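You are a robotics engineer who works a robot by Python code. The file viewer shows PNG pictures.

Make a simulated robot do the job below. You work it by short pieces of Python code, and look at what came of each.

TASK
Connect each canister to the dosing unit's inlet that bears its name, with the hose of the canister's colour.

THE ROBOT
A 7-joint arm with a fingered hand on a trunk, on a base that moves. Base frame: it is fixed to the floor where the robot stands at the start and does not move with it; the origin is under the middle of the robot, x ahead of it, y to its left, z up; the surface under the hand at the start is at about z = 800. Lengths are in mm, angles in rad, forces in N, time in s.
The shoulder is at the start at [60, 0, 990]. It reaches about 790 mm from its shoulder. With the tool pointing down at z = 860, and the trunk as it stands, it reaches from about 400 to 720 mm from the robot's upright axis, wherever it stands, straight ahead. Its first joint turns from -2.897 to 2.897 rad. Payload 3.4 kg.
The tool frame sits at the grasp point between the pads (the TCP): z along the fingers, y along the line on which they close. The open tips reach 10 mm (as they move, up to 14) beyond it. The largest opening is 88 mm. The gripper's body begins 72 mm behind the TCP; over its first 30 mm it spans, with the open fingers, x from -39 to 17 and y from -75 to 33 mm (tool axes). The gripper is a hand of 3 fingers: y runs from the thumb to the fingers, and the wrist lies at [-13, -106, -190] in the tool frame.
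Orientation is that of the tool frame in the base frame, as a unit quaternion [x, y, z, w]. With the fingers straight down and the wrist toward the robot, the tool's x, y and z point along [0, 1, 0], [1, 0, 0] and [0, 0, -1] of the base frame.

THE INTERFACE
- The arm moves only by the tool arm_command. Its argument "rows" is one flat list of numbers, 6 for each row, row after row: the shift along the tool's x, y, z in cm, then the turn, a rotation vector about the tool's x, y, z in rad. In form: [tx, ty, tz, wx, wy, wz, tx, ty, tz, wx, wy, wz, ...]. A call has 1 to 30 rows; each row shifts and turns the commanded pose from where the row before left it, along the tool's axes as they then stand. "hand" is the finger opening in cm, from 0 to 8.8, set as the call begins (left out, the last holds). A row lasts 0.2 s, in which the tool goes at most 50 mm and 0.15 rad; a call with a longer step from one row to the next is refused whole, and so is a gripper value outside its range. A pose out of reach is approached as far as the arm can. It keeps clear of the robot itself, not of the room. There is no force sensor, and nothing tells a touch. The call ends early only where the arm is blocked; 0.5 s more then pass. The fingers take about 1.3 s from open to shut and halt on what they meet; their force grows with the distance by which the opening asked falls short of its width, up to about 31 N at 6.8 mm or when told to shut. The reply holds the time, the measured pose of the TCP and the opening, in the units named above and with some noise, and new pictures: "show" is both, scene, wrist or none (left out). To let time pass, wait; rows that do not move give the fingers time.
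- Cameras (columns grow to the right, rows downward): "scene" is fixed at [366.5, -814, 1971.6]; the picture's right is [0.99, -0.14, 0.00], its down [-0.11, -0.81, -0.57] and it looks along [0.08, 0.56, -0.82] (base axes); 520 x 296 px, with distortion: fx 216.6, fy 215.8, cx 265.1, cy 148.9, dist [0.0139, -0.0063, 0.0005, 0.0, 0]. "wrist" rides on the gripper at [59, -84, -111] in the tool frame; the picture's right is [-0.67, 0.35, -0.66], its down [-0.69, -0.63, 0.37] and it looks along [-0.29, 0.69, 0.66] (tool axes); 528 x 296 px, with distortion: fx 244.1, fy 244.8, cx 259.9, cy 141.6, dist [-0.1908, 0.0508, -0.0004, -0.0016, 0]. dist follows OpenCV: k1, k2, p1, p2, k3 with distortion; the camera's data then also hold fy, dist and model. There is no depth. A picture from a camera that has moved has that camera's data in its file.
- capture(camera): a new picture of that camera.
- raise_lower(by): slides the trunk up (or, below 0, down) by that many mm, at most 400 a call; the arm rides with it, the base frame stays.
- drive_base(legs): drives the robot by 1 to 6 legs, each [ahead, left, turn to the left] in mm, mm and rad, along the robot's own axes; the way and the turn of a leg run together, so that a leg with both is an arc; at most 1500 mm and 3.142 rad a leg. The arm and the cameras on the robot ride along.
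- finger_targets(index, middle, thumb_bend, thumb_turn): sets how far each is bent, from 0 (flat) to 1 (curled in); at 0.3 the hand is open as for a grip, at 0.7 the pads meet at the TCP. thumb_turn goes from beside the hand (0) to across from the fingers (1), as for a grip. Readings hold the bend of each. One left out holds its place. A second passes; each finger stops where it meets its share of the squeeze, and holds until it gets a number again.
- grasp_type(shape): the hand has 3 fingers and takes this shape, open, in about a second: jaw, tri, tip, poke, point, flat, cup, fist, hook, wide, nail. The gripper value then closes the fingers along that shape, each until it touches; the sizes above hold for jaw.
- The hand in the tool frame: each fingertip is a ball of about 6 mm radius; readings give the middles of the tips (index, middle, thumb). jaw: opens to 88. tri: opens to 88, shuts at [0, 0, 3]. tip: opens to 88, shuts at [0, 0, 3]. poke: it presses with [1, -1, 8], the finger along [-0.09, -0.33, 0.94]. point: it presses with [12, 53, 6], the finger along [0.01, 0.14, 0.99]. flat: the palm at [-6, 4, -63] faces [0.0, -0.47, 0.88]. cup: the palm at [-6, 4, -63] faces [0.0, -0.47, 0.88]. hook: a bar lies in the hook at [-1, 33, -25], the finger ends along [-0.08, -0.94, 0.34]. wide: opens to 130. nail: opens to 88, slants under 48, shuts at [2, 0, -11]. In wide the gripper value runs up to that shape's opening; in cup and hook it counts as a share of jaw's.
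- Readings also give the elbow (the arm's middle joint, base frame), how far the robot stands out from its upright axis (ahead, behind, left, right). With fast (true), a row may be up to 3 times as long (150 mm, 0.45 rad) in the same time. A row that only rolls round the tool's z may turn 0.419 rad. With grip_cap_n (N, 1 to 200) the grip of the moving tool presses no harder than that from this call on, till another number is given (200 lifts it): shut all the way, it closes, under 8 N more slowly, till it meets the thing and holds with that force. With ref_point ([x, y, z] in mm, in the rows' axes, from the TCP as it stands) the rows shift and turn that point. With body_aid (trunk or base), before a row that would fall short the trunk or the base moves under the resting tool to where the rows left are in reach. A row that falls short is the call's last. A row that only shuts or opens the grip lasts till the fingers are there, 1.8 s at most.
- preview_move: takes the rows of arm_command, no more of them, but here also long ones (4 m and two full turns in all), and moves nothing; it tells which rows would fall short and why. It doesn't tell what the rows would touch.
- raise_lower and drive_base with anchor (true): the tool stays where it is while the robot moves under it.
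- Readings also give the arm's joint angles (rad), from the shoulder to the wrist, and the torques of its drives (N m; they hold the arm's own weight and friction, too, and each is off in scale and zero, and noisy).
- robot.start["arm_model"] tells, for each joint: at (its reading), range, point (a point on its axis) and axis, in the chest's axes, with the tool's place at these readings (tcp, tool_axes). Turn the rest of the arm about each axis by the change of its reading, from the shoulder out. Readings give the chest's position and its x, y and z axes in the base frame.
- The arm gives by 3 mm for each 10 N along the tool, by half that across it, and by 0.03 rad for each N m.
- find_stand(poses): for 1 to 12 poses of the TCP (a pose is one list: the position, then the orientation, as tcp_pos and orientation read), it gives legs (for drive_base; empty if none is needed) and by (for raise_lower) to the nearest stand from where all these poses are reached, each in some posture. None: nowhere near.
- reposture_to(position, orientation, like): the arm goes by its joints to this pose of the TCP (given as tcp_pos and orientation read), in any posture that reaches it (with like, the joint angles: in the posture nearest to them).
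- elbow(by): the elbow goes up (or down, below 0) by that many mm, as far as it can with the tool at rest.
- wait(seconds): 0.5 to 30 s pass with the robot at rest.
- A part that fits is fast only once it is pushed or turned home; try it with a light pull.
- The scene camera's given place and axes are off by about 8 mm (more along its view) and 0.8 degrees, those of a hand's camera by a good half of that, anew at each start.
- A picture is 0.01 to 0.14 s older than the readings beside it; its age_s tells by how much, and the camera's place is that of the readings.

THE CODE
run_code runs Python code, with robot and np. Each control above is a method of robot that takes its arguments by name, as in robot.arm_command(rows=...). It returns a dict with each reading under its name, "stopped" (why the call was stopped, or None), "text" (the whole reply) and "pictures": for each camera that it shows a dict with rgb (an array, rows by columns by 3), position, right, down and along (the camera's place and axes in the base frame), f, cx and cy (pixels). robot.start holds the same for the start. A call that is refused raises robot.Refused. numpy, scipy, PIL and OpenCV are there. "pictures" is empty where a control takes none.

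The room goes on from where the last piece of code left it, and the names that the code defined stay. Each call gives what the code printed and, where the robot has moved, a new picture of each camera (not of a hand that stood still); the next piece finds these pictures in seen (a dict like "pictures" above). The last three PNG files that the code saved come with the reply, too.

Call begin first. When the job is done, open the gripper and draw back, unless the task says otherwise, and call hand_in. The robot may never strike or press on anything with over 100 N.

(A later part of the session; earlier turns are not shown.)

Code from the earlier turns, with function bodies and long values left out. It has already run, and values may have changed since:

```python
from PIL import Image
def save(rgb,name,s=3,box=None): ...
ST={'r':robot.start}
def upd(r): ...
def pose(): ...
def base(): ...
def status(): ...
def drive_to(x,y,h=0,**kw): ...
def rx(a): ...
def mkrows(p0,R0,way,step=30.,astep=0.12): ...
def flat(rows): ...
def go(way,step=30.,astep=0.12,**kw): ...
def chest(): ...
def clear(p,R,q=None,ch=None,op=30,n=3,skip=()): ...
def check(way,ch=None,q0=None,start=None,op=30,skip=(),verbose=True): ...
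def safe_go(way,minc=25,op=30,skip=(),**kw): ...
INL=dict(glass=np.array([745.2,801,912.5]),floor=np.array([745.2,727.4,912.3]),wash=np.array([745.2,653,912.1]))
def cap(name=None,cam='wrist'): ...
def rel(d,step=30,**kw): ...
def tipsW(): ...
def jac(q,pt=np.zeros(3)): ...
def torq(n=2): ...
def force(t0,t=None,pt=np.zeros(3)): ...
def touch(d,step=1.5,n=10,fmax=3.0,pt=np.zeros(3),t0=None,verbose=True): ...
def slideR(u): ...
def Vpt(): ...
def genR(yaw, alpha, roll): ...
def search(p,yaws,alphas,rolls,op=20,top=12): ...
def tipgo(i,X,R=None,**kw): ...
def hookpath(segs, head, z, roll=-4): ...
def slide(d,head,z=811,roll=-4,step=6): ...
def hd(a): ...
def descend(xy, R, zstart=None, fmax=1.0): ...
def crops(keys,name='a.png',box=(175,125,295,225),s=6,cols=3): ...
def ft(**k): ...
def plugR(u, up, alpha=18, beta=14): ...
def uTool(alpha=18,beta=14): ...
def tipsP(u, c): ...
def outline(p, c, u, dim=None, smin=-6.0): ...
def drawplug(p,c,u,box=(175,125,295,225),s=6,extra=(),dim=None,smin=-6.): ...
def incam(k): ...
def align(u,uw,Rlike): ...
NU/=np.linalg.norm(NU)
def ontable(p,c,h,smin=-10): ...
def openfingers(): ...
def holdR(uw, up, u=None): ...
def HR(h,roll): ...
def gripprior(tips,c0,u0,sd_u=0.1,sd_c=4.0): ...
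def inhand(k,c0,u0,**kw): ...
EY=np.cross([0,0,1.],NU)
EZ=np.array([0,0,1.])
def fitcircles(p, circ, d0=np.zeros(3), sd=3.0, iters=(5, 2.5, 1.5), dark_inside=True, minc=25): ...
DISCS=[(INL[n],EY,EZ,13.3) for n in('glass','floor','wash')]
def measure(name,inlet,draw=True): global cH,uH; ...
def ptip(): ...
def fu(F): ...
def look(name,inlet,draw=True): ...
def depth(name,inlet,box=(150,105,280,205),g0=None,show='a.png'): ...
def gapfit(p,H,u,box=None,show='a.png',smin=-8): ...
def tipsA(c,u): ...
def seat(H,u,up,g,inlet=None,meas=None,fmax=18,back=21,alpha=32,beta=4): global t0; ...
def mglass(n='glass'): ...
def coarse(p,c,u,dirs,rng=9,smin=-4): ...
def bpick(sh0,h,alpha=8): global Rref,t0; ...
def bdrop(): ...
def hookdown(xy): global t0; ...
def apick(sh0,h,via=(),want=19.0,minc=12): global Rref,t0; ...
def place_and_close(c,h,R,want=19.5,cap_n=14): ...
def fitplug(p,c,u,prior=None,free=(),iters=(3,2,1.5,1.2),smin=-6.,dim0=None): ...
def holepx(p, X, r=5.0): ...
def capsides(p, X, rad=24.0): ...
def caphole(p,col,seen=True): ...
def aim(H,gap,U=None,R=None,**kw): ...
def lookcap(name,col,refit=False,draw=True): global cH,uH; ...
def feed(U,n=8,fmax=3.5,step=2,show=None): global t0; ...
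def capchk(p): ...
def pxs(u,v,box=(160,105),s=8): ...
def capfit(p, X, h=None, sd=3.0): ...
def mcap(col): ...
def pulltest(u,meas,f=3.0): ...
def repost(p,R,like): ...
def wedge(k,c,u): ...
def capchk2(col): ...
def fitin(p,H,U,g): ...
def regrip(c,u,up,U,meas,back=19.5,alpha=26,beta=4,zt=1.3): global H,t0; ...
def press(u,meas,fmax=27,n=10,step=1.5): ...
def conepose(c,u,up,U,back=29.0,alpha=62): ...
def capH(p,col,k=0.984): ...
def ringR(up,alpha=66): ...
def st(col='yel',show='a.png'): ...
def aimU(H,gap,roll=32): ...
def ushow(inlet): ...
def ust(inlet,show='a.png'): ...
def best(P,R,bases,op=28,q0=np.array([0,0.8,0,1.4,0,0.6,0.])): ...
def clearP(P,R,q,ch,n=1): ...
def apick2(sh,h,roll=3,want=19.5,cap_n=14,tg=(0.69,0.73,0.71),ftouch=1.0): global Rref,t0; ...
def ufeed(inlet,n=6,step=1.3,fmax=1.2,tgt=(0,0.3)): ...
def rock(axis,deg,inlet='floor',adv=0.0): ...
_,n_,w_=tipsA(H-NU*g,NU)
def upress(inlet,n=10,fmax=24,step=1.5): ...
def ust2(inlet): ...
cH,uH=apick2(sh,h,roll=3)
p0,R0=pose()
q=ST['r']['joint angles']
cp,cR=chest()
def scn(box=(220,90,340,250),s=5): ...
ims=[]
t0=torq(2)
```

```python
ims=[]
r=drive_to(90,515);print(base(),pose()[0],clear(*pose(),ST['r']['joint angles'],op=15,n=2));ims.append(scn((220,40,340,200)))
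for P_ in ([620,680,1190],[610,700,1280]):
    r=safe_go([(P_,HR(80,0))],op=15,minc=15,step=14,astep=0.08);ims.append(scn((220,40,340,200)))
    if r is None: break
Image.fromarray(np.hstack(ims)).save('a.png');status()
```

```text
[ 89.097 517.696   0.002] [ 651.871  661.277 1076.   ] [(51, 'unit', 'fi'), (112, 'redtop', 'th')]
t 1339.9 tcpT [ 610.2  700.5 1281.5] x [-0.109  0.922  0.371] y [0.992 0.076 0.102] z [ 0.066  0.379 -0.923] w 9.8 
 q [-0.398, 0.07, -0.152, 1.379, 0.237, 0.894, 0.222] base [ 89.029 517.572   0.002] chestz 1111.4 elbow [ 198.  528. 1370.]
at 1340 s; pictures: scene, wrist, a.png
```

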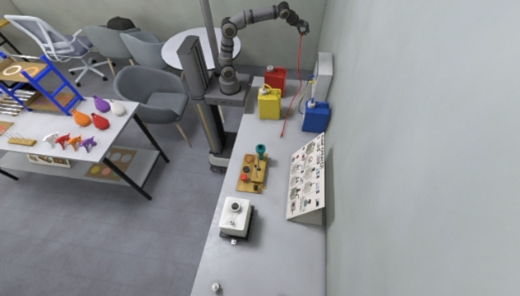

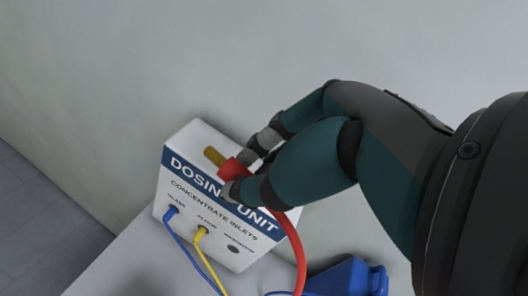

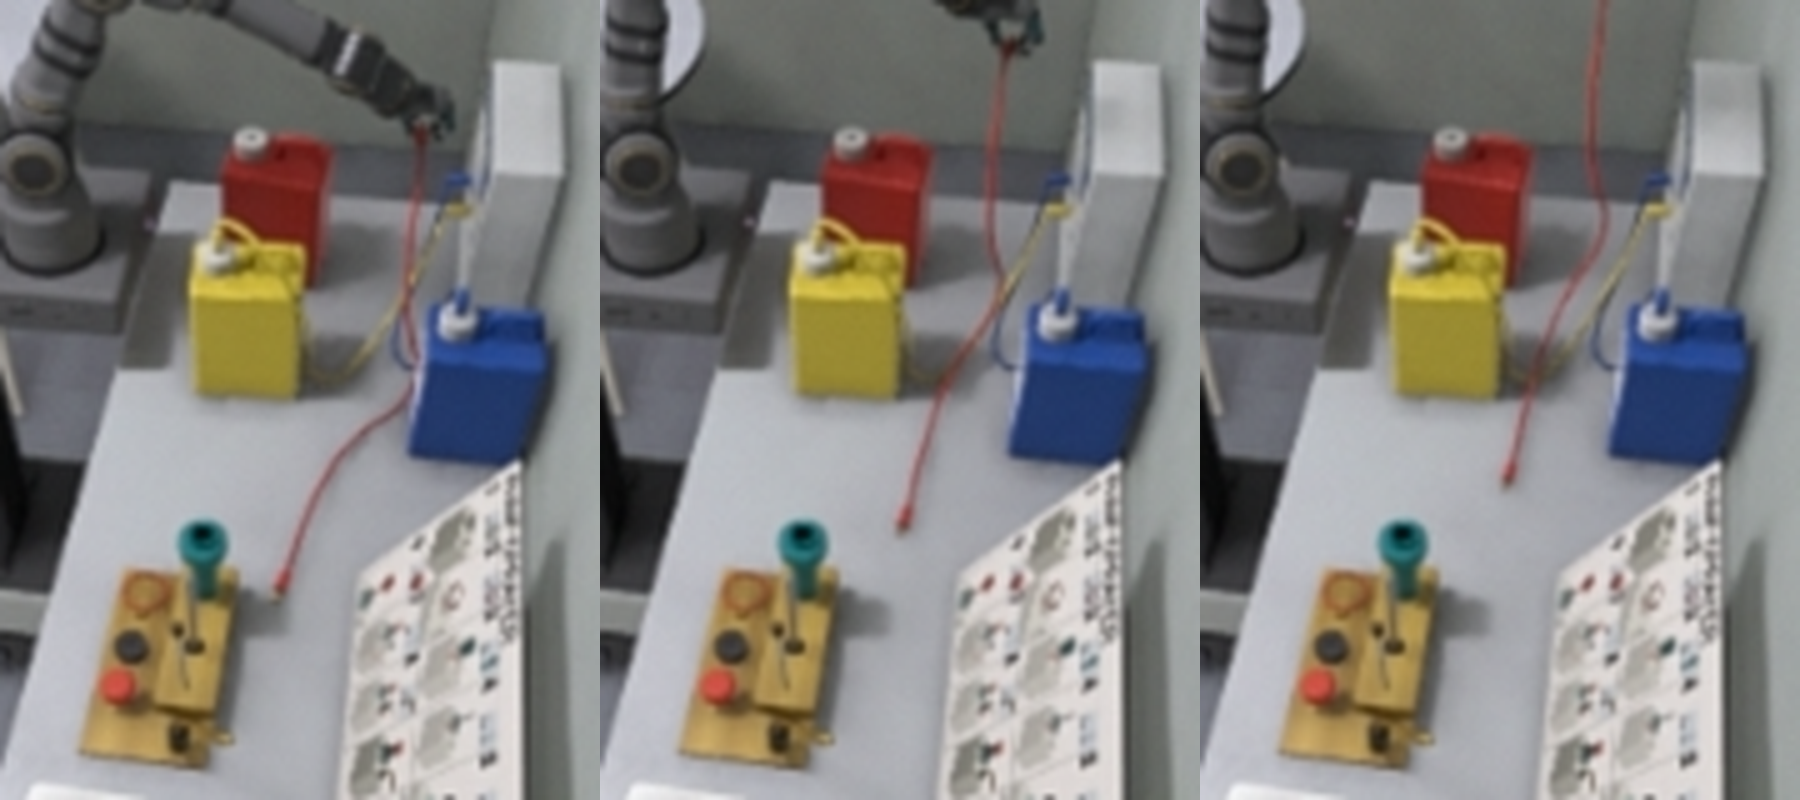

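```python
cap('g4');a=inhand('g4',cH,uH);print(wedge('g4',*a))
UU=NU+np.array([0,0,-0.06]);UU/=np.linalg.norm(UU);Hw=INL['wash'];RW=holdR(UU,rx(26)@[0,0,1]);pw=Hw-NU*24-RW@ptip()
wayW=[([635,725,1170],HR(50,0)),([655,720,1070],HR(20,-12)),([pw[0]-5,pw[1]+15,1000],RW),(pw,RW),(Hw+NU*10-RW@ptip(),RW)]
res=check(wayW,op=15)
for w in wayW[:3]:
    r=safe_go([w],op=15,minc=15,step=16,astep=0.08)
    if r is None: break
    status()
Image.fromarray(scn((220,40,340,200),6)).save('b.png');p=cap('g5');save(p['rgb'],'a.png',2)
```

```text
in hand: shoulder [12.1  2.9 10.3] u [0.906 0.23  0.355] tip [26.6  6.6 16. ] rms 0.14 fingers s [ -6.3 -22.3 -15.6] d [11.7 10.5 10.9] r 3.78 7.68
1.1
  -> [ 635.  725. 1170.] ikerr 0.0 q [-0.66  0.16 -0.18  1.62 -0.58  0.7   1.39] worst (127, 'unit', 'fi')
  -> [ 655.  720. 1070.] ikerr 0.0 q [-0.91  0.57 -0.32  1.49 -0.96  1.05  2.17] worst (71, 'unit', 'fi')
  -> [ 684.  655. 1000.] ikerr 0.0 q [-0.47  0.59 -0.17  1.48 -0.37  0.8   2.12] worst (48, 'unit', 'fi')
  -> [689. 640. 913.] ikerr 0.0 q [-0.46  0.76 -0.2   1.52 -0.4   0.6   2.19] worst (39, 'unit', 'cam')
  -> [723. 640. 913.] ikerr 0.0 q [-0.4   0.87 -0.16  1.31 -0.37  0.67  2.12] worst (5, 'unit', 'cam')
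t 1342.3 tcpT [ 635.9  724.5 1169.8] x [0.371 0.853 0.367] y [ 0.896 -0.432  0.098] z [ 0.242  0.293 -0.925] w 9.9 
 q [-0.639, 0.173, -0.152, 1.611, -0.576, 0.702, 1.382] base [ 89.029 517.572   0.002] chestz 1111.4 elbow [ 216.  557. 1364.]
t 1345.1 tcpT [ 654.8  720.5 1071.3] x [0.719 0.627 0.299] y [ 0.551 -0.777  0.304] z [ 0.423 -0.054 -0.904] w 9.9 
 q [-0.88, 0.572, -0.274, 1.475, -0.976, 1.063, 2.173] base [ 89.029 517.572   0.002] chestz 1111.4 elbow [ 262.  639. 1314.]
t 1348.0 tcpT [684.3 653.3 995.9] x [0.919 0.066 0.389] y [ 0.214 -0.913 -0.349] z [ 0.332  0.403 -0.853] w 9.9 
 q [-0.447, 0.595, -0.143, 1.475, -0.387, 0.799, 2.131] base [ 89.001 517.668   0.002] chestz 1111.4 elbow [ 310.  589. 1308.]
at 1348 s; pictures: scene, wrist, b.png, a.png
```

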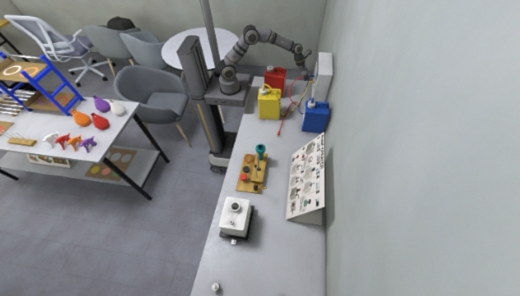

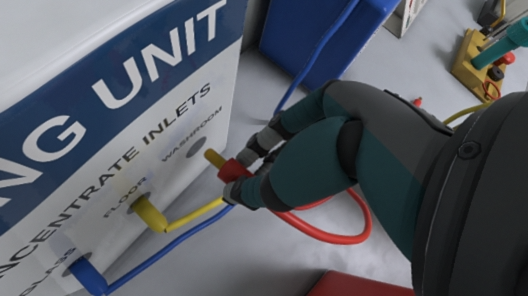

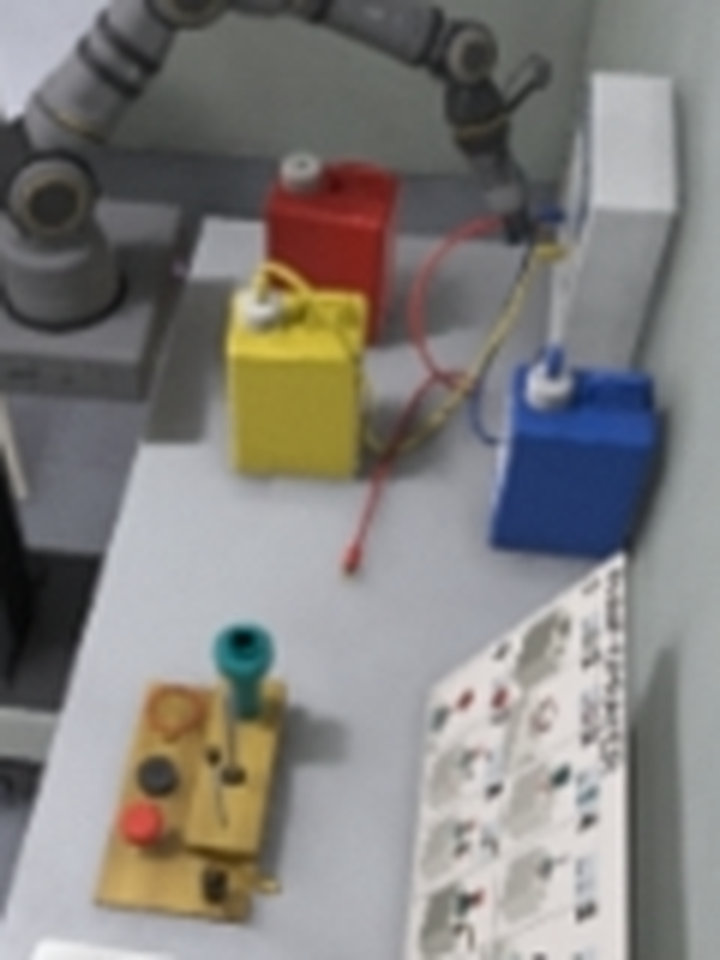

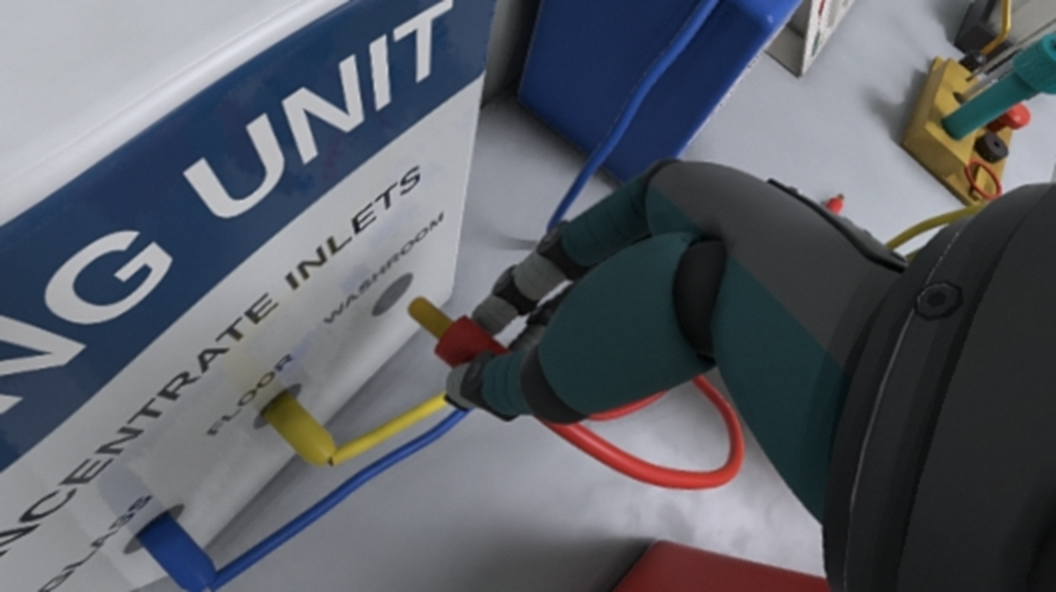

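```python
cH,uH=a
r=safe_go([(pw,RW)],op=15,minc=15,step=12)
p,H,e,uw=measure('uw1','wash');LAST='uw1';print('wedge',wedge('uw1',cH,uH),ST['r']['fingertips'])
aimU(H,11,26);p,H,e,uw=measure('uw2','wash');LAST='uw2';print('wedge',wedge('uw2',cH,uH),ST['r']['fingertips'],clear(*pose(),ST['r']['joint angles'],op=15))
```

```text
in hand: shoulder [10.8  3.1 11.5] u [0.867 0.245 0.434] tip [24.7  7.  18.4] rms 0.15 fingers s [ -5.8 -21.5 -16.5] d [11.8 11.4 11.5] r 3.67 7.68
face shift [ 0.7  1.  -0.7] [ 4 32 48] 0.15 0.61 | tip-hole: in -25.8 left 3.9 up -2.5 tilt left 1.1 up -6.8
wedge 0.9 [[5.4, 12.3, 3.8], [-11.1, 8.7, 2.5], [-0.3, -12.0, 4.2]]
in hand: shoulder [10.7  3.1 11.7] u [0.866 0.248 0.435] tip [24.6  7.1 18.6] rms 0.11 fingers s [ -5.8 -21.5 -16.6] d [11.9 11.4 11.5] r 3.74 7.63
face shift [-0.   0.6  0.9] [ 0 35 48] 0.18 0.48 | tip-hole: in -11.2 left -0.3 up -1.5 tilt left -0.1 up -3.6
wedge 1.0 [[5.4, 12.3, 3.8], [-11.1, 8.7, 2.5], [-0.3, -12.0, 4.2]] [(32, 'unit', 'fi'), (46, 'redtop', 'fore'), (62, 'red', 'w2')]
at 1351 s; pictures: scene, wrist, a.png
```

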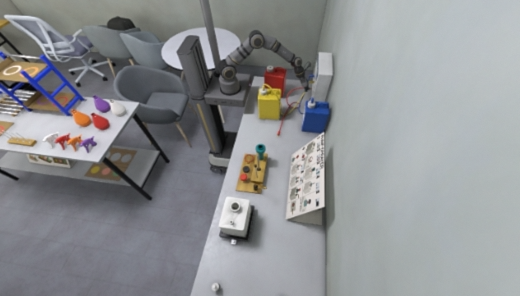

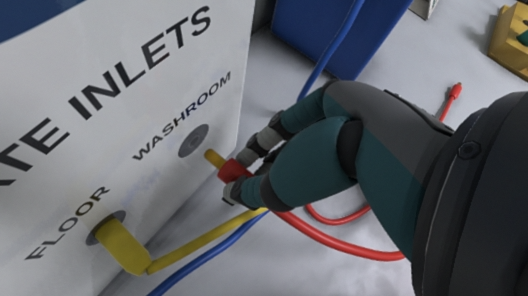

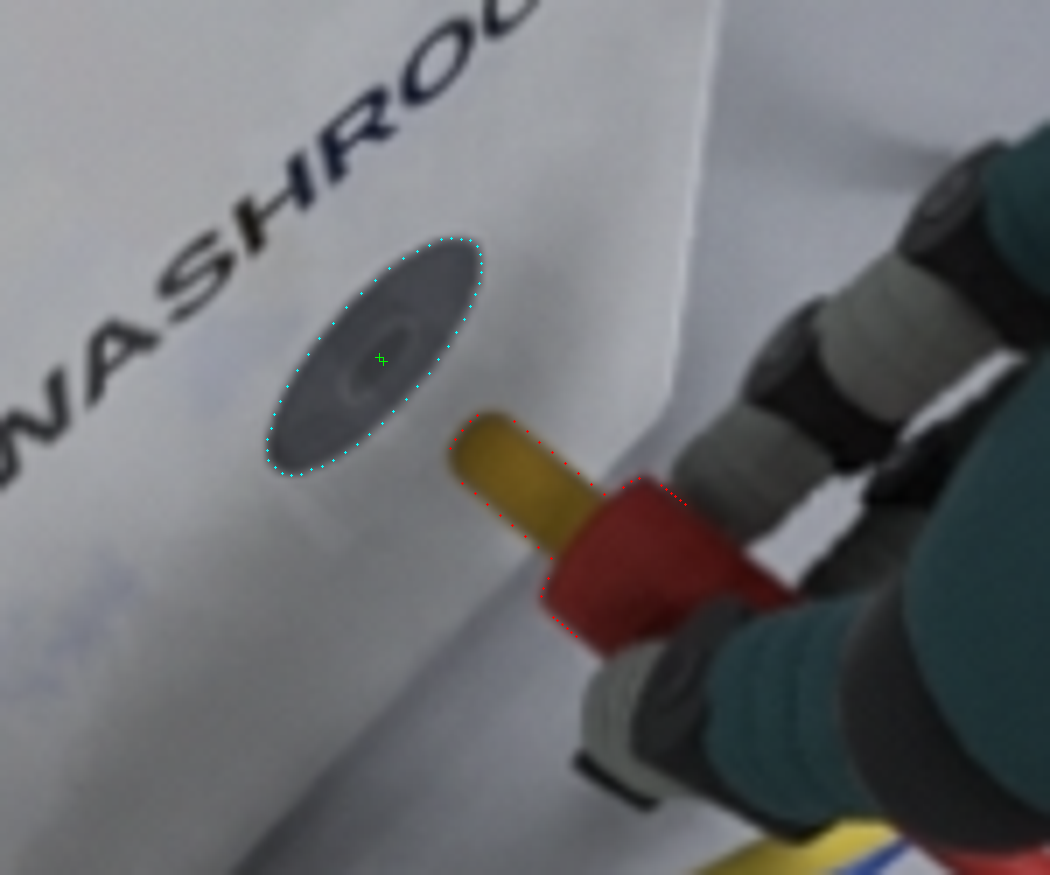

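```python
aimU(H,2.5,26);p,H,e,uw=look('uw3','wash');LAST='uw3'
if np.hypot(e@EY,e@EZ)>0.6:
    aimU(H,2.0,26);p,H,e,uw=look('uw3','wash')
t0=torq(2)
F,g,e=ufeed('wash',n=9,step=1.4,fmax=1.8,tgt=(0,0.0))
```

```text
face shift [-1.6  0.7  0.3] [ 0 36 42] 0.14 | tip-hole: in -1.8 left -1.6 up -0.1 tilt left -0.2 up -3.5 w 9.9
face shift [-0.8  1.   1.7] [ 0 37 42] 0.16 | tip-hole: in -1.5 left 0.0 up 0.4 tilt left 0.3 up -3.0 w 9.9
F [ 0.  -0.1 -0. ] w 9.9 model in -0.1 left -0.6 up -0.2 [[5.0, 12.0, 4.0], [-11.0, 9.0, 2.0], [-0.0, -12.0, 4.0]] gap shoulder to face 15.8 score 22.1
F [-0.2 -0.   0.1] w 9.9 model in 0.7 left -0.1 up -0.6 [[5.0, 12.0, 4.0], [-11.0, 9.0, 2.0], [-0.0, -12.0, 4.0]] gap shoulder to face 15.2 score 26.0
F [-0.5 -0.1 -0.2] w 9.9 model in 1.9 left 0.0 up 1.0 [[5.0, 12.0, 4.0], [-11.0, 9.0, 2.0], [-0.0, -12.0, 4.0]] gap shoulder to face 13.8 score 22.1
F [-0.1 -0.2 -0.2] w 9.9 model in 3.1 left 0.0 up 0.5 [[5.0, 12.0, 4.0], [-11.0, 9.0, 2.0], [-0.0, -12.0, 4.0]] gap shoulder to face 12.6 score 20.9
F [-0.9 -0.7 -0.6] w 9.9 model in 3.6 left -0.0 up 0.0 [[5.0, 12.0, 4.0], [-11.0, 9.0, 2.0], [-0.0, -12.0, 4.0]] gap shoulder to face 12.2 score 22.5
F [-2.6 -0.8 -0.4] w 9.9 model in 5.1 left 0.4 up 0.5 [[5.0, 12.0, 4.0], [-11.0, 9.0, 2.0], [-0.0, -12.0, 4.0]] gap shoulder to face 11.0 score 21.4
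at 1360 s; pictures: scene, wrist, a.png
```

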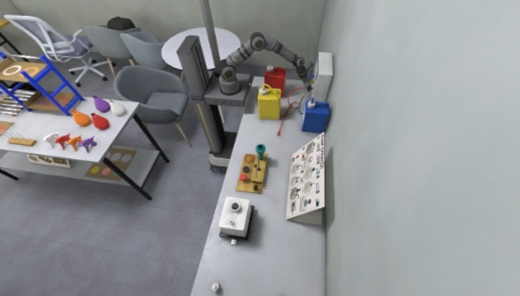

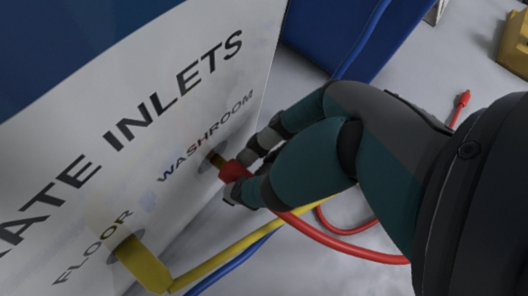

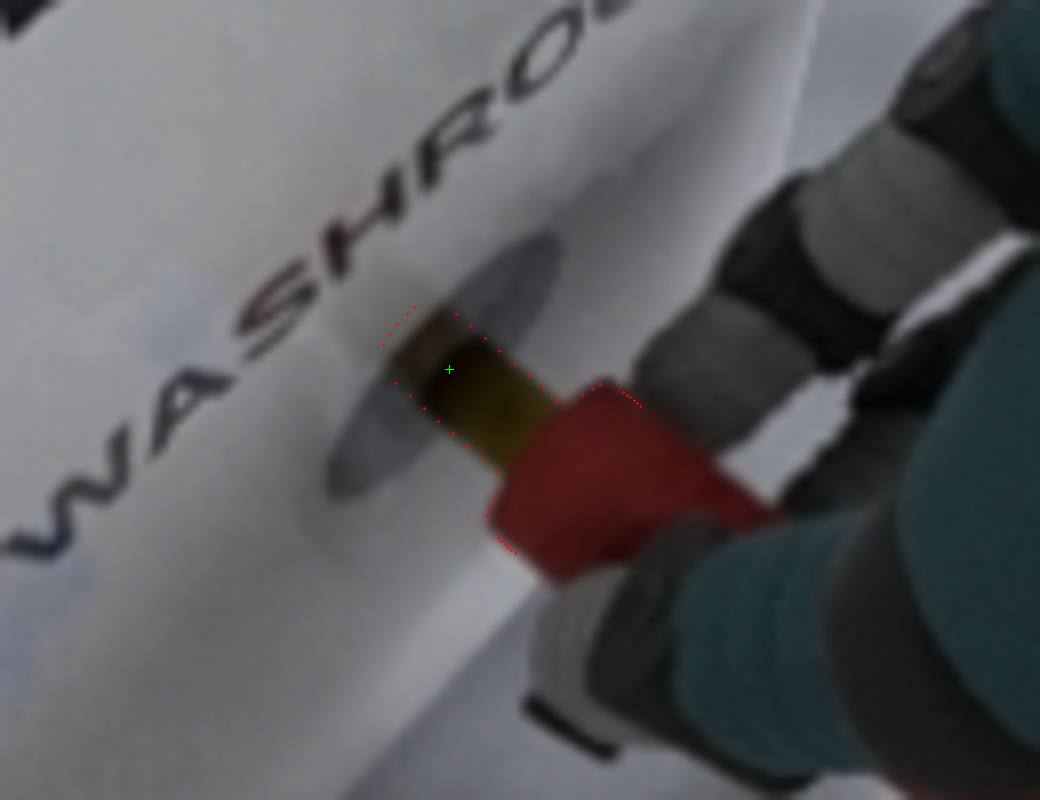

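```python
for i in range(6):
    g0=g;rel(NU*1.2+np.clip(np.r_[0,F[1:]]*0.8,-.8,.8));F,g,e=ust('wash')
    if -F[0]>4.2 and g>g0-0.5 or g<6.4: break
print(clear(*pose(),ST['r']['joint angles'],op=15))
```

```text
F [-3.6 -0.5 -0.5] w 10.2 model in 5.9 left 0.1 up 0.6 [[5.0, 12.0, 4.0], [-11.0, 9.0, 2.0], [-0.0, -12.0, 4.0]] gap shoulder to face 10.6 score 22.2
F [-4.1 -0.6 -0.3] w 10.2 model in 6.6 left 0.0 up 0.2 [[5.0, 12.0, 4.0], [-11.0, 9.0, 2.0], [-0.0, -12.0, 4.0]] gap shoulder to face 10.0 score 18.2
F [-3.3 -0.  -0.3] w 10.1 model in 7.9 left -0.8 up 0.7 [[5.0, 12.0, 4.0], [-11.0, 9.0, 2.0], [-1.0, -12.0, 5.0]] gap shoulder to face 9.0 score 17.1
F [-3.   0.3 -0. ] w 10.1 model in 8.5 left -1.4 up 0.0 [[5.0, 12.0, 4.0], [-11.0, 9.0, 2.0], [-1.0, -12.0, 5.0]] gap shoulder to face 8.6 score 14.7
F [-2.8  0.1 -0.2] w 10.1 model in 9.6 left -1.1 up -0.8 [[5.0, 12.0, 4.0], [-11.0, 9.0, 2.0], [-1.0, -12.0, 5.0]] gap shoulder to face 7.8 score 17.4
F [-4.4  0.2 -0.2] w 10.1 model in 12.1 left 0.4 up -6.3 [[5.0, 12.0, 4.0], [-11.0, 9.0, 2.0], [-1.0, -13.0, 4.0]] gap shoulder to face 6.4 score 9.5
[(10, 'unit', 'fi'), (52, 'redtop', 'fore'), (79, 'red', 'w2')]
at 1366 s; pictures: scene, wrist, a.png
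```

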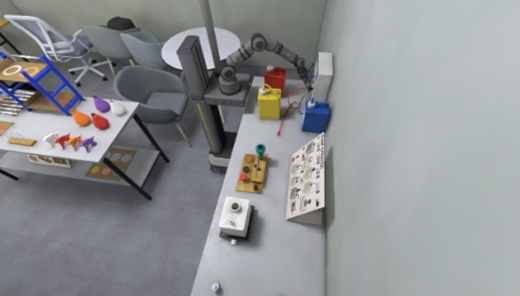

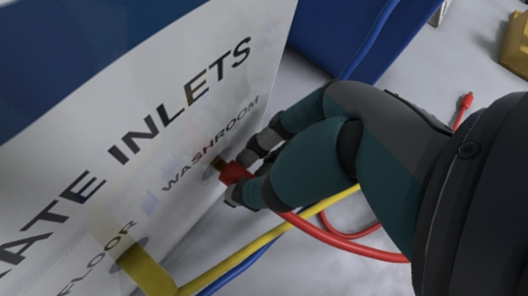

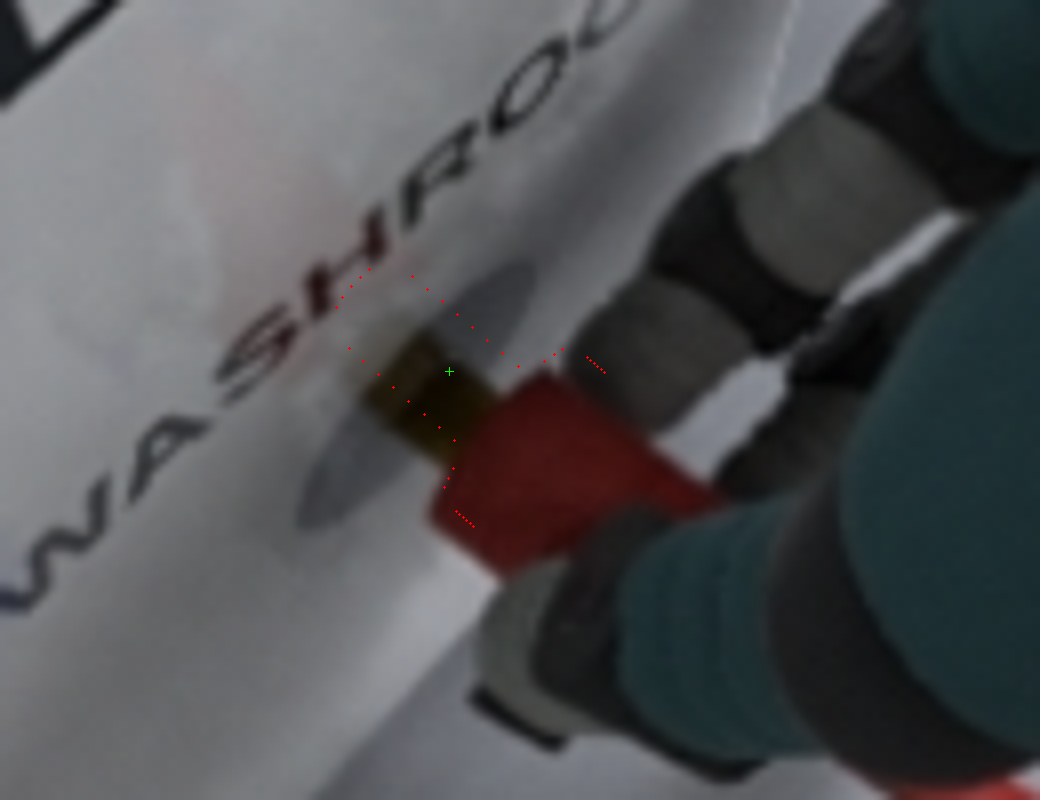

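```python
DU=np.array([-0.8,1.0,1.0])
def holeU(p,inlet):
    d,cnt,rms,bias,tg=fitcircles(p,DISCS,d0=DU,minc=11,iters=(3,2,1.5),sd=2.0);return INL[inlet]+d
def ust(inlet,show='a.png'):
    p=cap('s');Hh=holeU(p,inlet);p0,R0=p['tcp'];F=force(t0,torq(1),pt=ptip());e=p0+R0@ptip()-Hh
    print('F',F.round(1),'w',ST['r']['width'],'model in %.1f left %.1f up %.1f'%(e@NU,e@EY,e@EZ),np.array(ST['r']['fingertips']).round(0).tolist(),end=' ');_,_,g=gapfit(p,Hh,NU,smin=-3,show=show);return F,g,e
F,g,e=ust('wash')
for i in range(3):
    g0=g;rel(NU*1.2+np.clip(np.r_[0,F[1:]]*0.6,-.8,.8));F,g,e=ust('wash')
    if -F[0]>6.5 or e@NU-(16.1-g)>3: break
print(clear(*pose(),ST['r']['joint angles'],op=15),tipsW())
```

```text
F [-4.6  0.2  0.1] w 10.1 model in 10.6 left -1.2 up -0.9 [[5.0, 12.0, 4.0], [-11.0, 9.0, 2.0], [-1.0, -13.0, 4.0]] gap shoulder to face 7.0 score 17.5
F [-6.8  0.2 -0.3] w 10.2 model in 11.2 left -1.2 up -1.4 [[5.0, 11.0, 4.0], [-11.0, 9.0, 2.0], [-2.0, -12.0, 4.0]] gap shoulder to face 6.8 score 15.1
[(8, 'unit', 'fi'), (52, 'redtop', 'fore'), (79, 'red', 'w2')] [[733.842 629.975 910.084]
 [718.188 630.023 905.083]
 [722.073 650.584 914.823]]
at 1368 s; pictures: scene, wrist, a.png
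```

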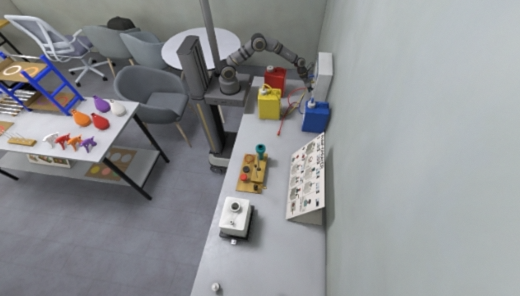

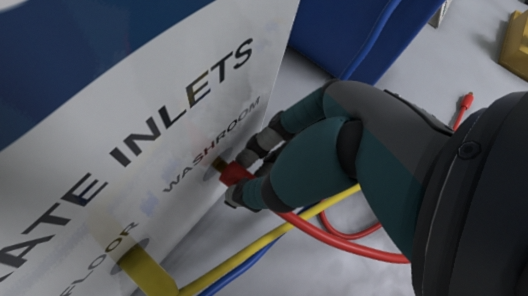

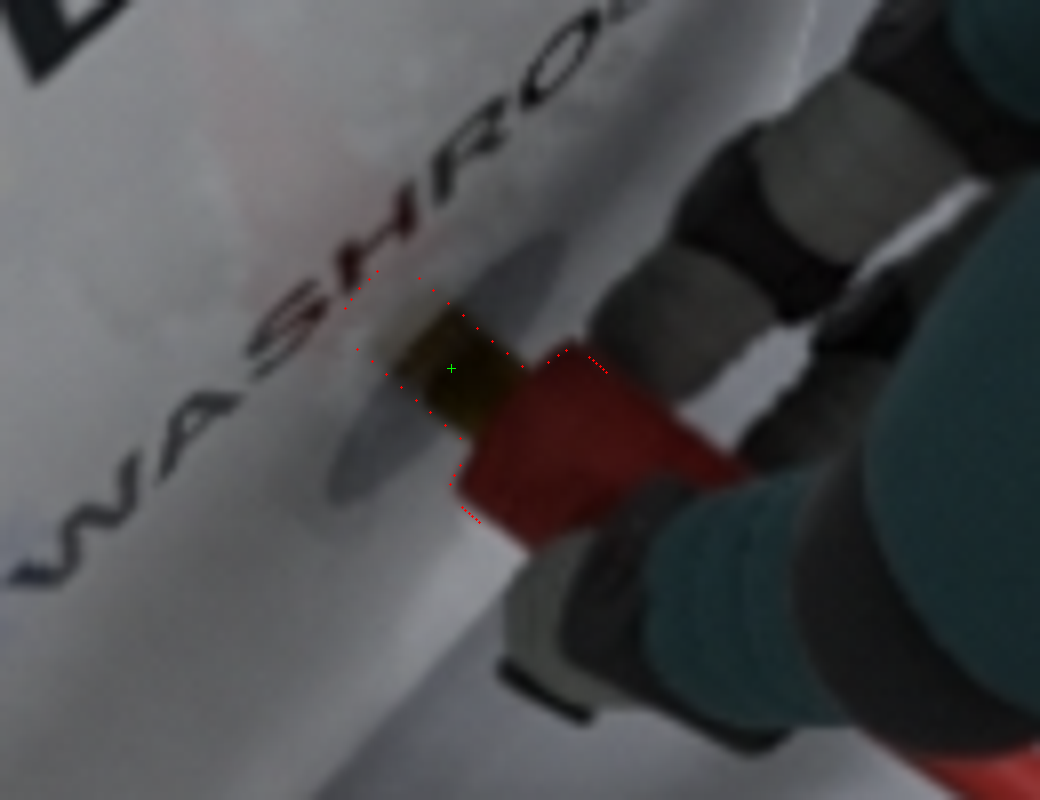

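```python
rel(-NU*2.5);F,g,e=ust('wash',show=None)
upd(robot.arm_command(rows=[0]*18,hand=3.0,grip_cap_n=200))
p=cap('uw4');H=holeU(p,'wash');p,H,g=gapfit(p,H,NU,smin=-3,show=None)
R1=plugR(NU,rx(30)@[0,0,1],32,4);p0,R0=p['tcp'];tgt=H-NU*(g+21.5)-w_*2.6;print(w_,check([(tgt,R1)],op=30)[0][1])
upd(robot.arm_command(rows=flat(mkrows(p0,R0,[(tgt,R1)],4,0.05))))
p=cap('uw5');H=holeU(p,'wash');p,H,g=gapfit(p,H,NU,smin=-24,show='b.png');p0,R0=p['tcp'];c,u=fitin(p,H,NU,g)
print('err',(H-NU*(g+21.5)-w_*2.6-p0).round(1));print(tipsA(H-NU*g,NU)[0])
```

```text
F [-2.2 -0.6  0.4] w 10.1 model in 10.7 left -1.1 up -1.6 [[6.0, 12.0, 4.0], [-11.0, 9.0, 2.0], [-1.0, -13.0, 4.0]] gap shoulder to face 7.0 score 16.3
gap shoulder to face 6.8 score 17.0
  -> [717. 642. 912.] ikerr 0.0 q [-0.5   0.81 -0.27  1.48 -0.33  0.5   2.46] worst (24, 'unit', 'cam')
[ 0.006  0.493 -0.87 ] (24, 'unit', 'cam')
gap shoulder to face 6.6 score 34.2
plug [-6.7  0.1  0.1] [ 1.    -0.006 -0.011] 0.14
err [ 1.1  0.8 -0.1]
[[-14.4  22.   -5.2]
 [-27.2  23.2   2.4]
 [-21.4 -20.3  -1.4]]
at 1372 s; pictures: scene, wrist, b.png
```

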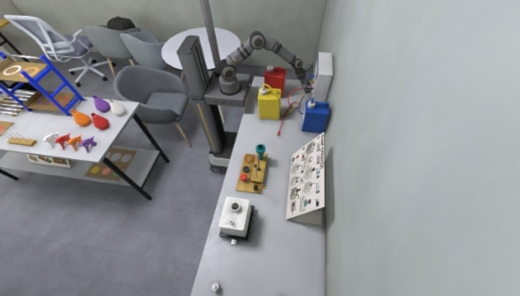

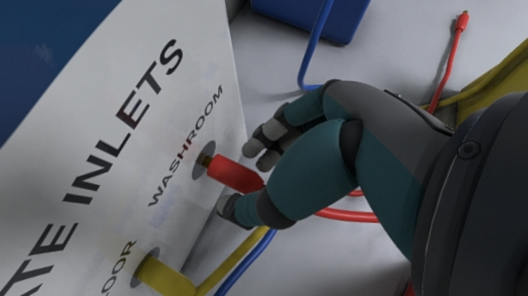

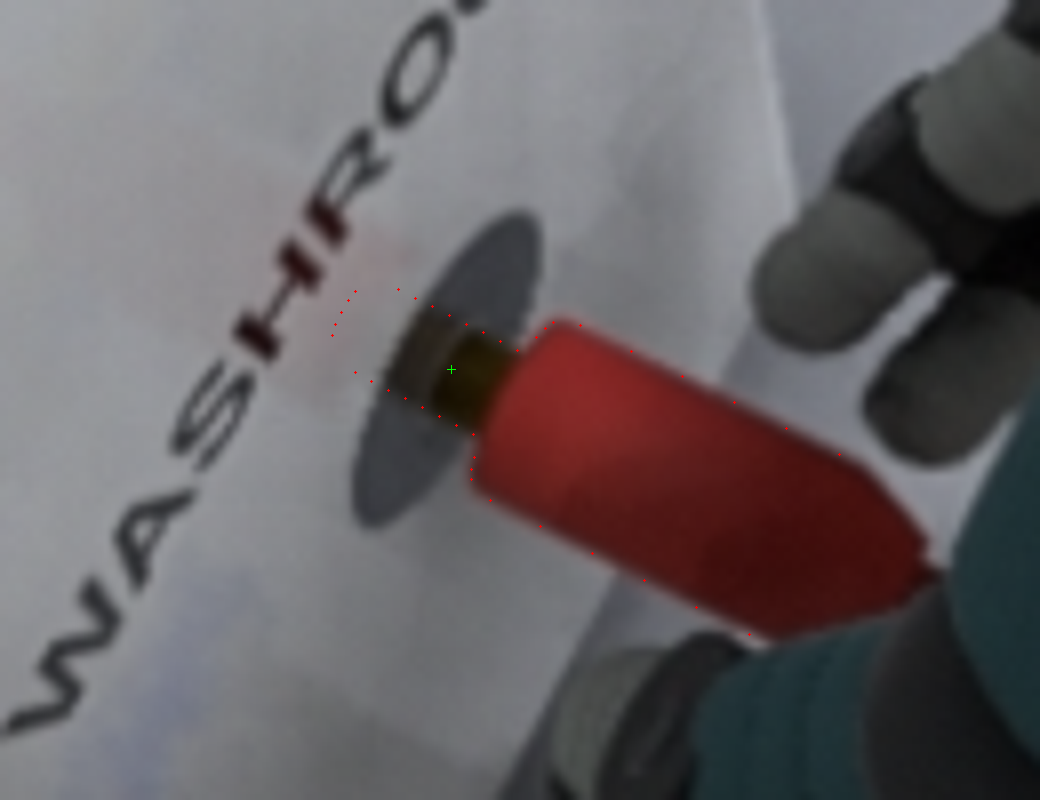

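```python
rel(H-NU*(g+21.5)-w_*2.3-p0);t0=torq(2)
ft(index=0.61,middle=0.63,thumb_bend=0.63)
ft(index=0.69,middle=0.72,thumb_bend=0.73);F=force(t0,torq(1));F2=force(t0,torq(1));print(tipsA(H-NU*g,NU)[0],F.round(1),F2.round(1),ST['r']['width'])
def upress(inlet,n=10,fmax=24,step=1.5):
    F=force(t0,torq(1));fm=0
    for i in range(n):
        lat=F-NU*(F@NU);rel(NU*step+np.clip(lat*0.3,-1,1));F=force(t0,torq(1));p=cap('s');Hh=holeU(p,inlet);e=p['tcp'][0]-Hh
        print('F',F.round(1),'w',ST['r']['width'],'tcp-H',e.round(1),np.array(ST['r']['fingertips']).round(0).tolist(),end=' ');_,_,g=gapfit(p,Hh,NU,smin=-3)
        if g<1.2 or -F@NU>fmax or (fm>6 and -F@NU<fm*0.6) or -e@NU-g<15.5: break
        fm=max(fm,-F@NU)
    print(clear(*pose(),ST['r']['joint angles'],op=15));return F,g
if ST['r']['width']>7 and np.linalg.norm(F2[1:])<3: F,g=upress('wash',n=12)
```

```text
{'index': 0.61, 'middle': 0.63, 'thumb_bend': 0.63} -> [0.61, 0.63, 0.62, 1.0] [[5.4, 16.8, 2.5], [-9.8, 13.9, 2.9], [0.9, -14.7, 2.9]] 15.8
{'index': 0.69, 'middle': 0.72, 'thumb_bend': 0.73} -> [0.62, 0.67, 0.7, 1.0] [[4.8, 10.9, 4.8], [-9.4, 9.5, 4.1], [1.8, -12.6, 3.6]] 7.9
[[-14.5  10.   -5.1]
 [-27.   10.1   1.9]
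 [-19.  -13.1  -1.6]] [-2.5 -1.   1.7] [-2.6 -1.1  1.8] 7.9
F [-5.4 -0.7  1.8] w 7.9 tcp-H [-28.6  -0.5   3.7] [[5.0, 11.0, 5.0], [-9.0, 10.0, 4.0], [1.0, -12.0, 4.0]] gap shoulder to face 6.6 score 27.1
F [-6.8 -0.6  1.2] w 7.5 tcp-H [-27.9  -0.9   4.3] [[5.0, 11.0, 5.0], [-11.0, 9.0, 4.0], [1.0, -12.0, 4.0]] gap shoulder to face 6.0 score 23.6
F [-8.3 -0.3  1. ] w 7.5 tcp-H [-26.6  -1.4   4.3] [[5.0, 10.0, 5.0], [-11.0, 9.0, 4.0], [0.0, -12.0, 4.0]] gap shoulder to face 5.4 score 26.5
F [-10.3   0.1   0.6] w 7.5 tcp-H [-25.2  -2.    4.9] [[5.0, 10.0, 5.0], [-11.0, 9.0, 4.0], [0.0, -12.0, 4.0]] gap shoulder to face 4.4 score 26.9
F [-11.6  -0.2   0.6] w 7.5 tcp-H [-24.6  -1.9   4.9] [[5.0, 10.0, 5.0], [-11.0, 9.0, 4.0], [-1.0, -12.0, 4.0]] gap shoulder to face 4.0 score 28.2
F [-8.2 -0.6  0.7] w 7.5 tcp-H [-21.6  -2.    5.7] [[5.0, 10.0, 5.0], [-11.0, 9.0, 4.0], [-0.0, -11.0, 4.0]] gap shoulder to face 0.6 score 16.6
[(16, 'unit', 'cam'), (45, 'redtop', 'fore'), (71, 'red', 'w2')]
at 1383 s; pictures: scene, wrist, a.png
```

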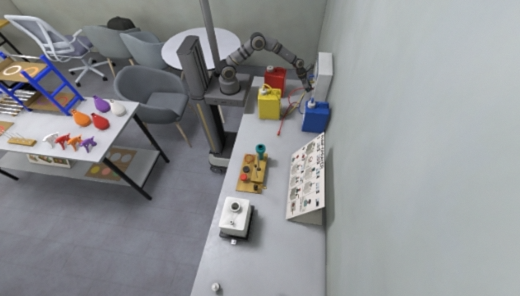

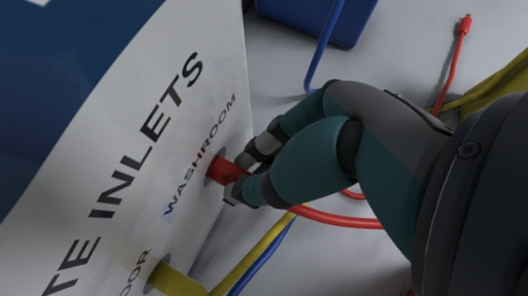

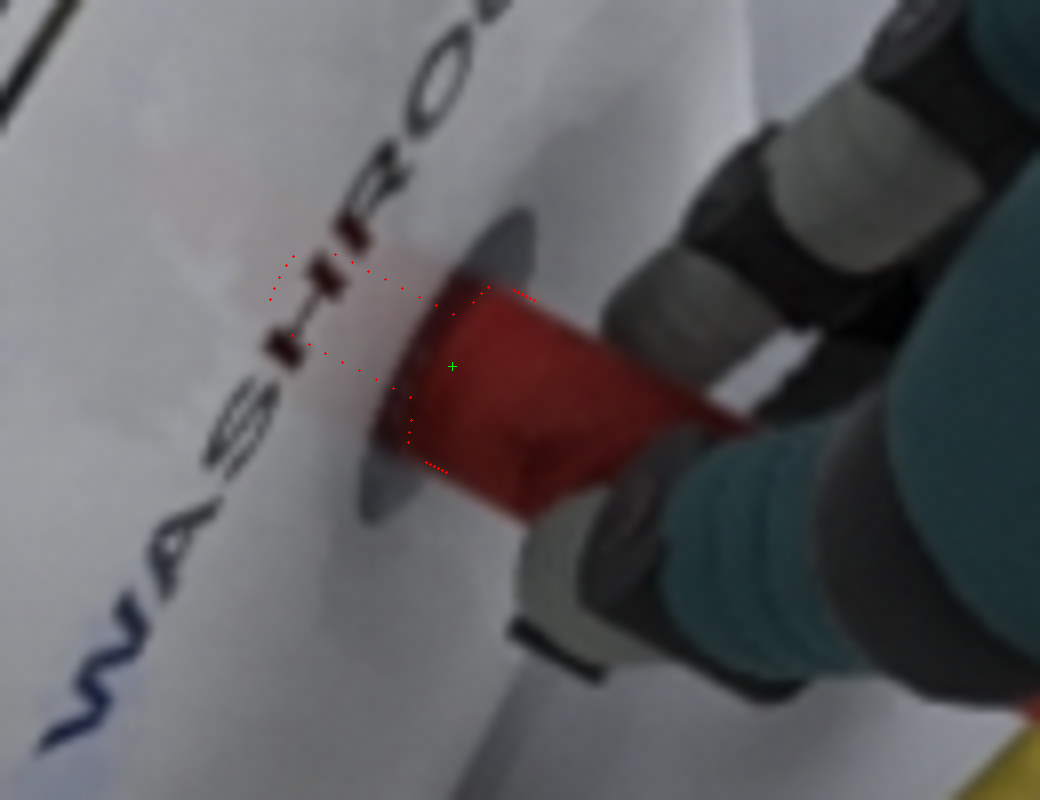

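```python
def ust2(inlet):
    F=force(t0,torq(1));p=cap('s');Hh=holeU(p,inlet);e=p['tcp'][0]-Hh
    print('F',F.round(1),'w',ST['r']['width'],'tcp-H',e.round(1),end=' ');_,_,g=gapfit(p,Hh,NU,smin=-3);return F,g
for i in range(3):
    rel(NU*1.4);F,g=ust2('wash')
    if -F[0]>12: break
rel(-NU*3,step=2);F,g=ust2('wash')
for i in range(9):
    rel(-NU*1.1);F,g=ust2('wash')
    if F[0]>2.3 or ST['r']['width']<5: break
```

```text
F [-9.7 -0.2  0.9] w 7.5 tcp-H [-21.2  -2.1   5.3] gap shoulder to face 0.6 score 14.9
F [-11.6  -0.3   0. ] w 7.5 tcp-H [-20.7  -2.5   5.9] gap shoulder to face 0.2 score 15.6
F [-14.1  -0.3  -0.1] w 7.5 tcp-H [-19.8  -2.7   5.3] gap shoulder to face 0.2 score 13.3
F [-9.  -1.  -0.7] w 7.6 tcp-H [-20.7  -2.5   6.1] gap shoulder to face 0.2 score 16.0
F [-6.9 -1.2 -2.2] w 7.5 tcp-H [-20.9  -2.6   6.1] gap shoulder to face 0.2 score 15.2
F [-5.2 -1.2 -2.6] w 7.4 tcp-H [-21.3  -2.6   6.6] gap shoulder to face 0.2 score 15.7
F [-4.9 -1.5 -2.3] w 7.4 tcp-H [-21.5  -2.6   7. ] gap shoulder to face -0.0 score 14.3
F [-3.4 -1.3 -2.5] w 7.1 tcp-H [-21.8  -2.3   6.3] gap shoulder to face 0.2 score 16.7
F [-1.6 -1.5 -0.4] w 7.1 tcp-H [-22.5  -2.1   6.3] gap shoulder to face 0.2 score 18.3
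F [ 0.9 -0.  -1.2] w 7.0 tcp-H [-22.8  -2.2   6.2] gap shoulder to face 0.2 score 17.3
F [ 3.1 -0.8 -1.1] w 7.0 tcp-H [-23.3  -1.9   6.1] gap shoulder to face 0.2 score 18.2
at 1394 s; pictures: scene, wrist, a.png
```

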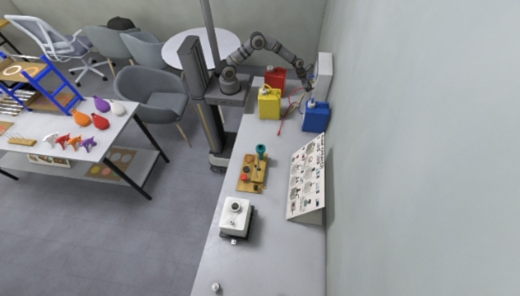

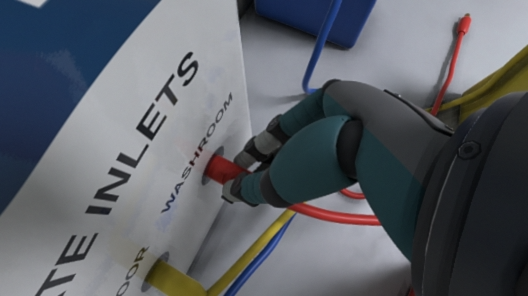

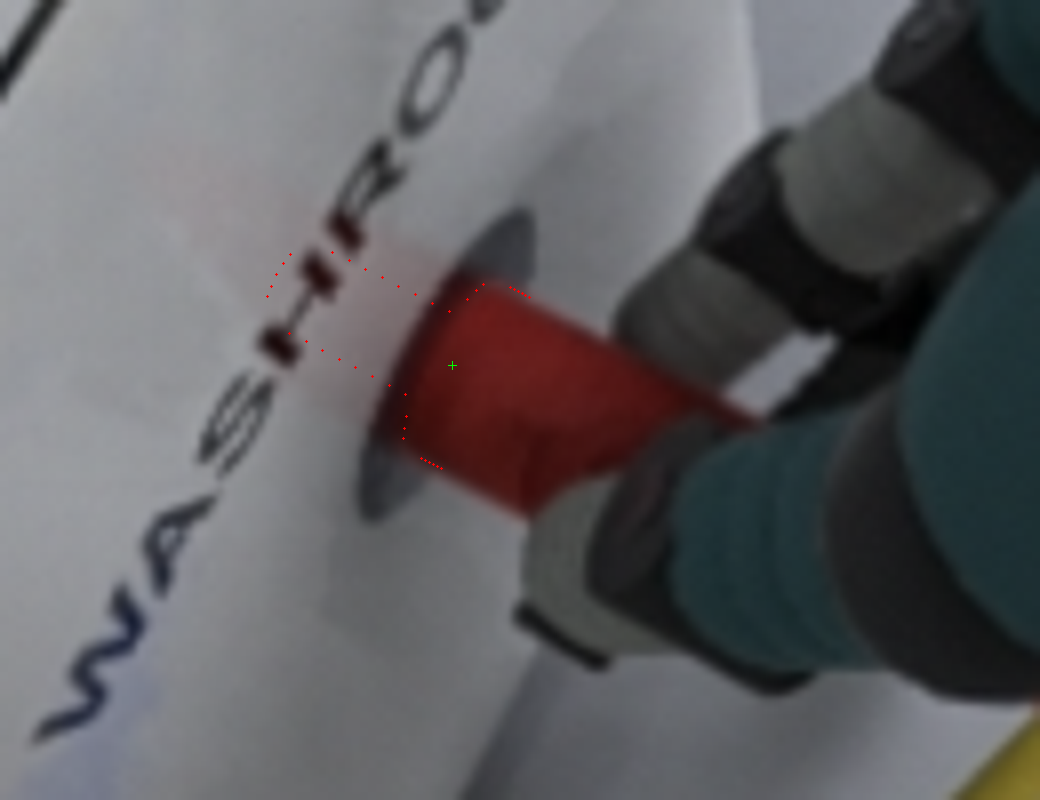

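```python
rel(NU*1.5);upd(robot.arm_command(rows=[0]*18,hand=3.0,grip_cap_n=200))
p0,R0=pose();go([(p0-R0[:,2]*25,None),(p0-R0[:,2]*45+[-10,0,45],None)],step=12);status()
p=cap('uw6');gapfit(p,holeU(p,'wash'),NU,smin=-3,show=None)
r=safe_go([([640,570,1080],genR(40,8,-20))],op=30);p1_=cap('uw7');save(p1_['rgb'],'a.png',2)
r=safe_go([([610,430,1150],genR(90,0,-20))],op=30);p2=cap('uw8');save(p2['rgb'],'b.png',2);status()
Image.fromarray(scn((230,40,340,170),7)).save('c.png')
```

```text
t 1397.6 tcpT [687.9 620.9 994.3] x [ 0.846 -0.218  0.488] y [ 0.042 -0.884 -0.466] z [ 0.532  0.415 -0.738] w 29.0 
 q [-0.501, 0.545, -0.281, 1.627, -0.319, 0.611, 2.365] base [ 89.029 517.572   0.002] chestz 1111.2 elbow [ 297.  588. 1318.]
gap shoulder to face 0.2 score 15.4
t 1402.0 tcpT [ 610.5  434.1 1147.5] x [0.003 1.    0.001] y [ 0.941 -0.002 -0.338] z [-0.338  0.002 -0.941] w 29.0 
 q [0.271, 0.36, 0.066, 1.262, 0.042, 1.227, -0.216] base [ 89.001 517.668   0.002] chestz 1111.2 elbow [ 272.  483. 1342.]
at 1402 s; pictures: scene, wrist, a.png, b.png, c.png
```

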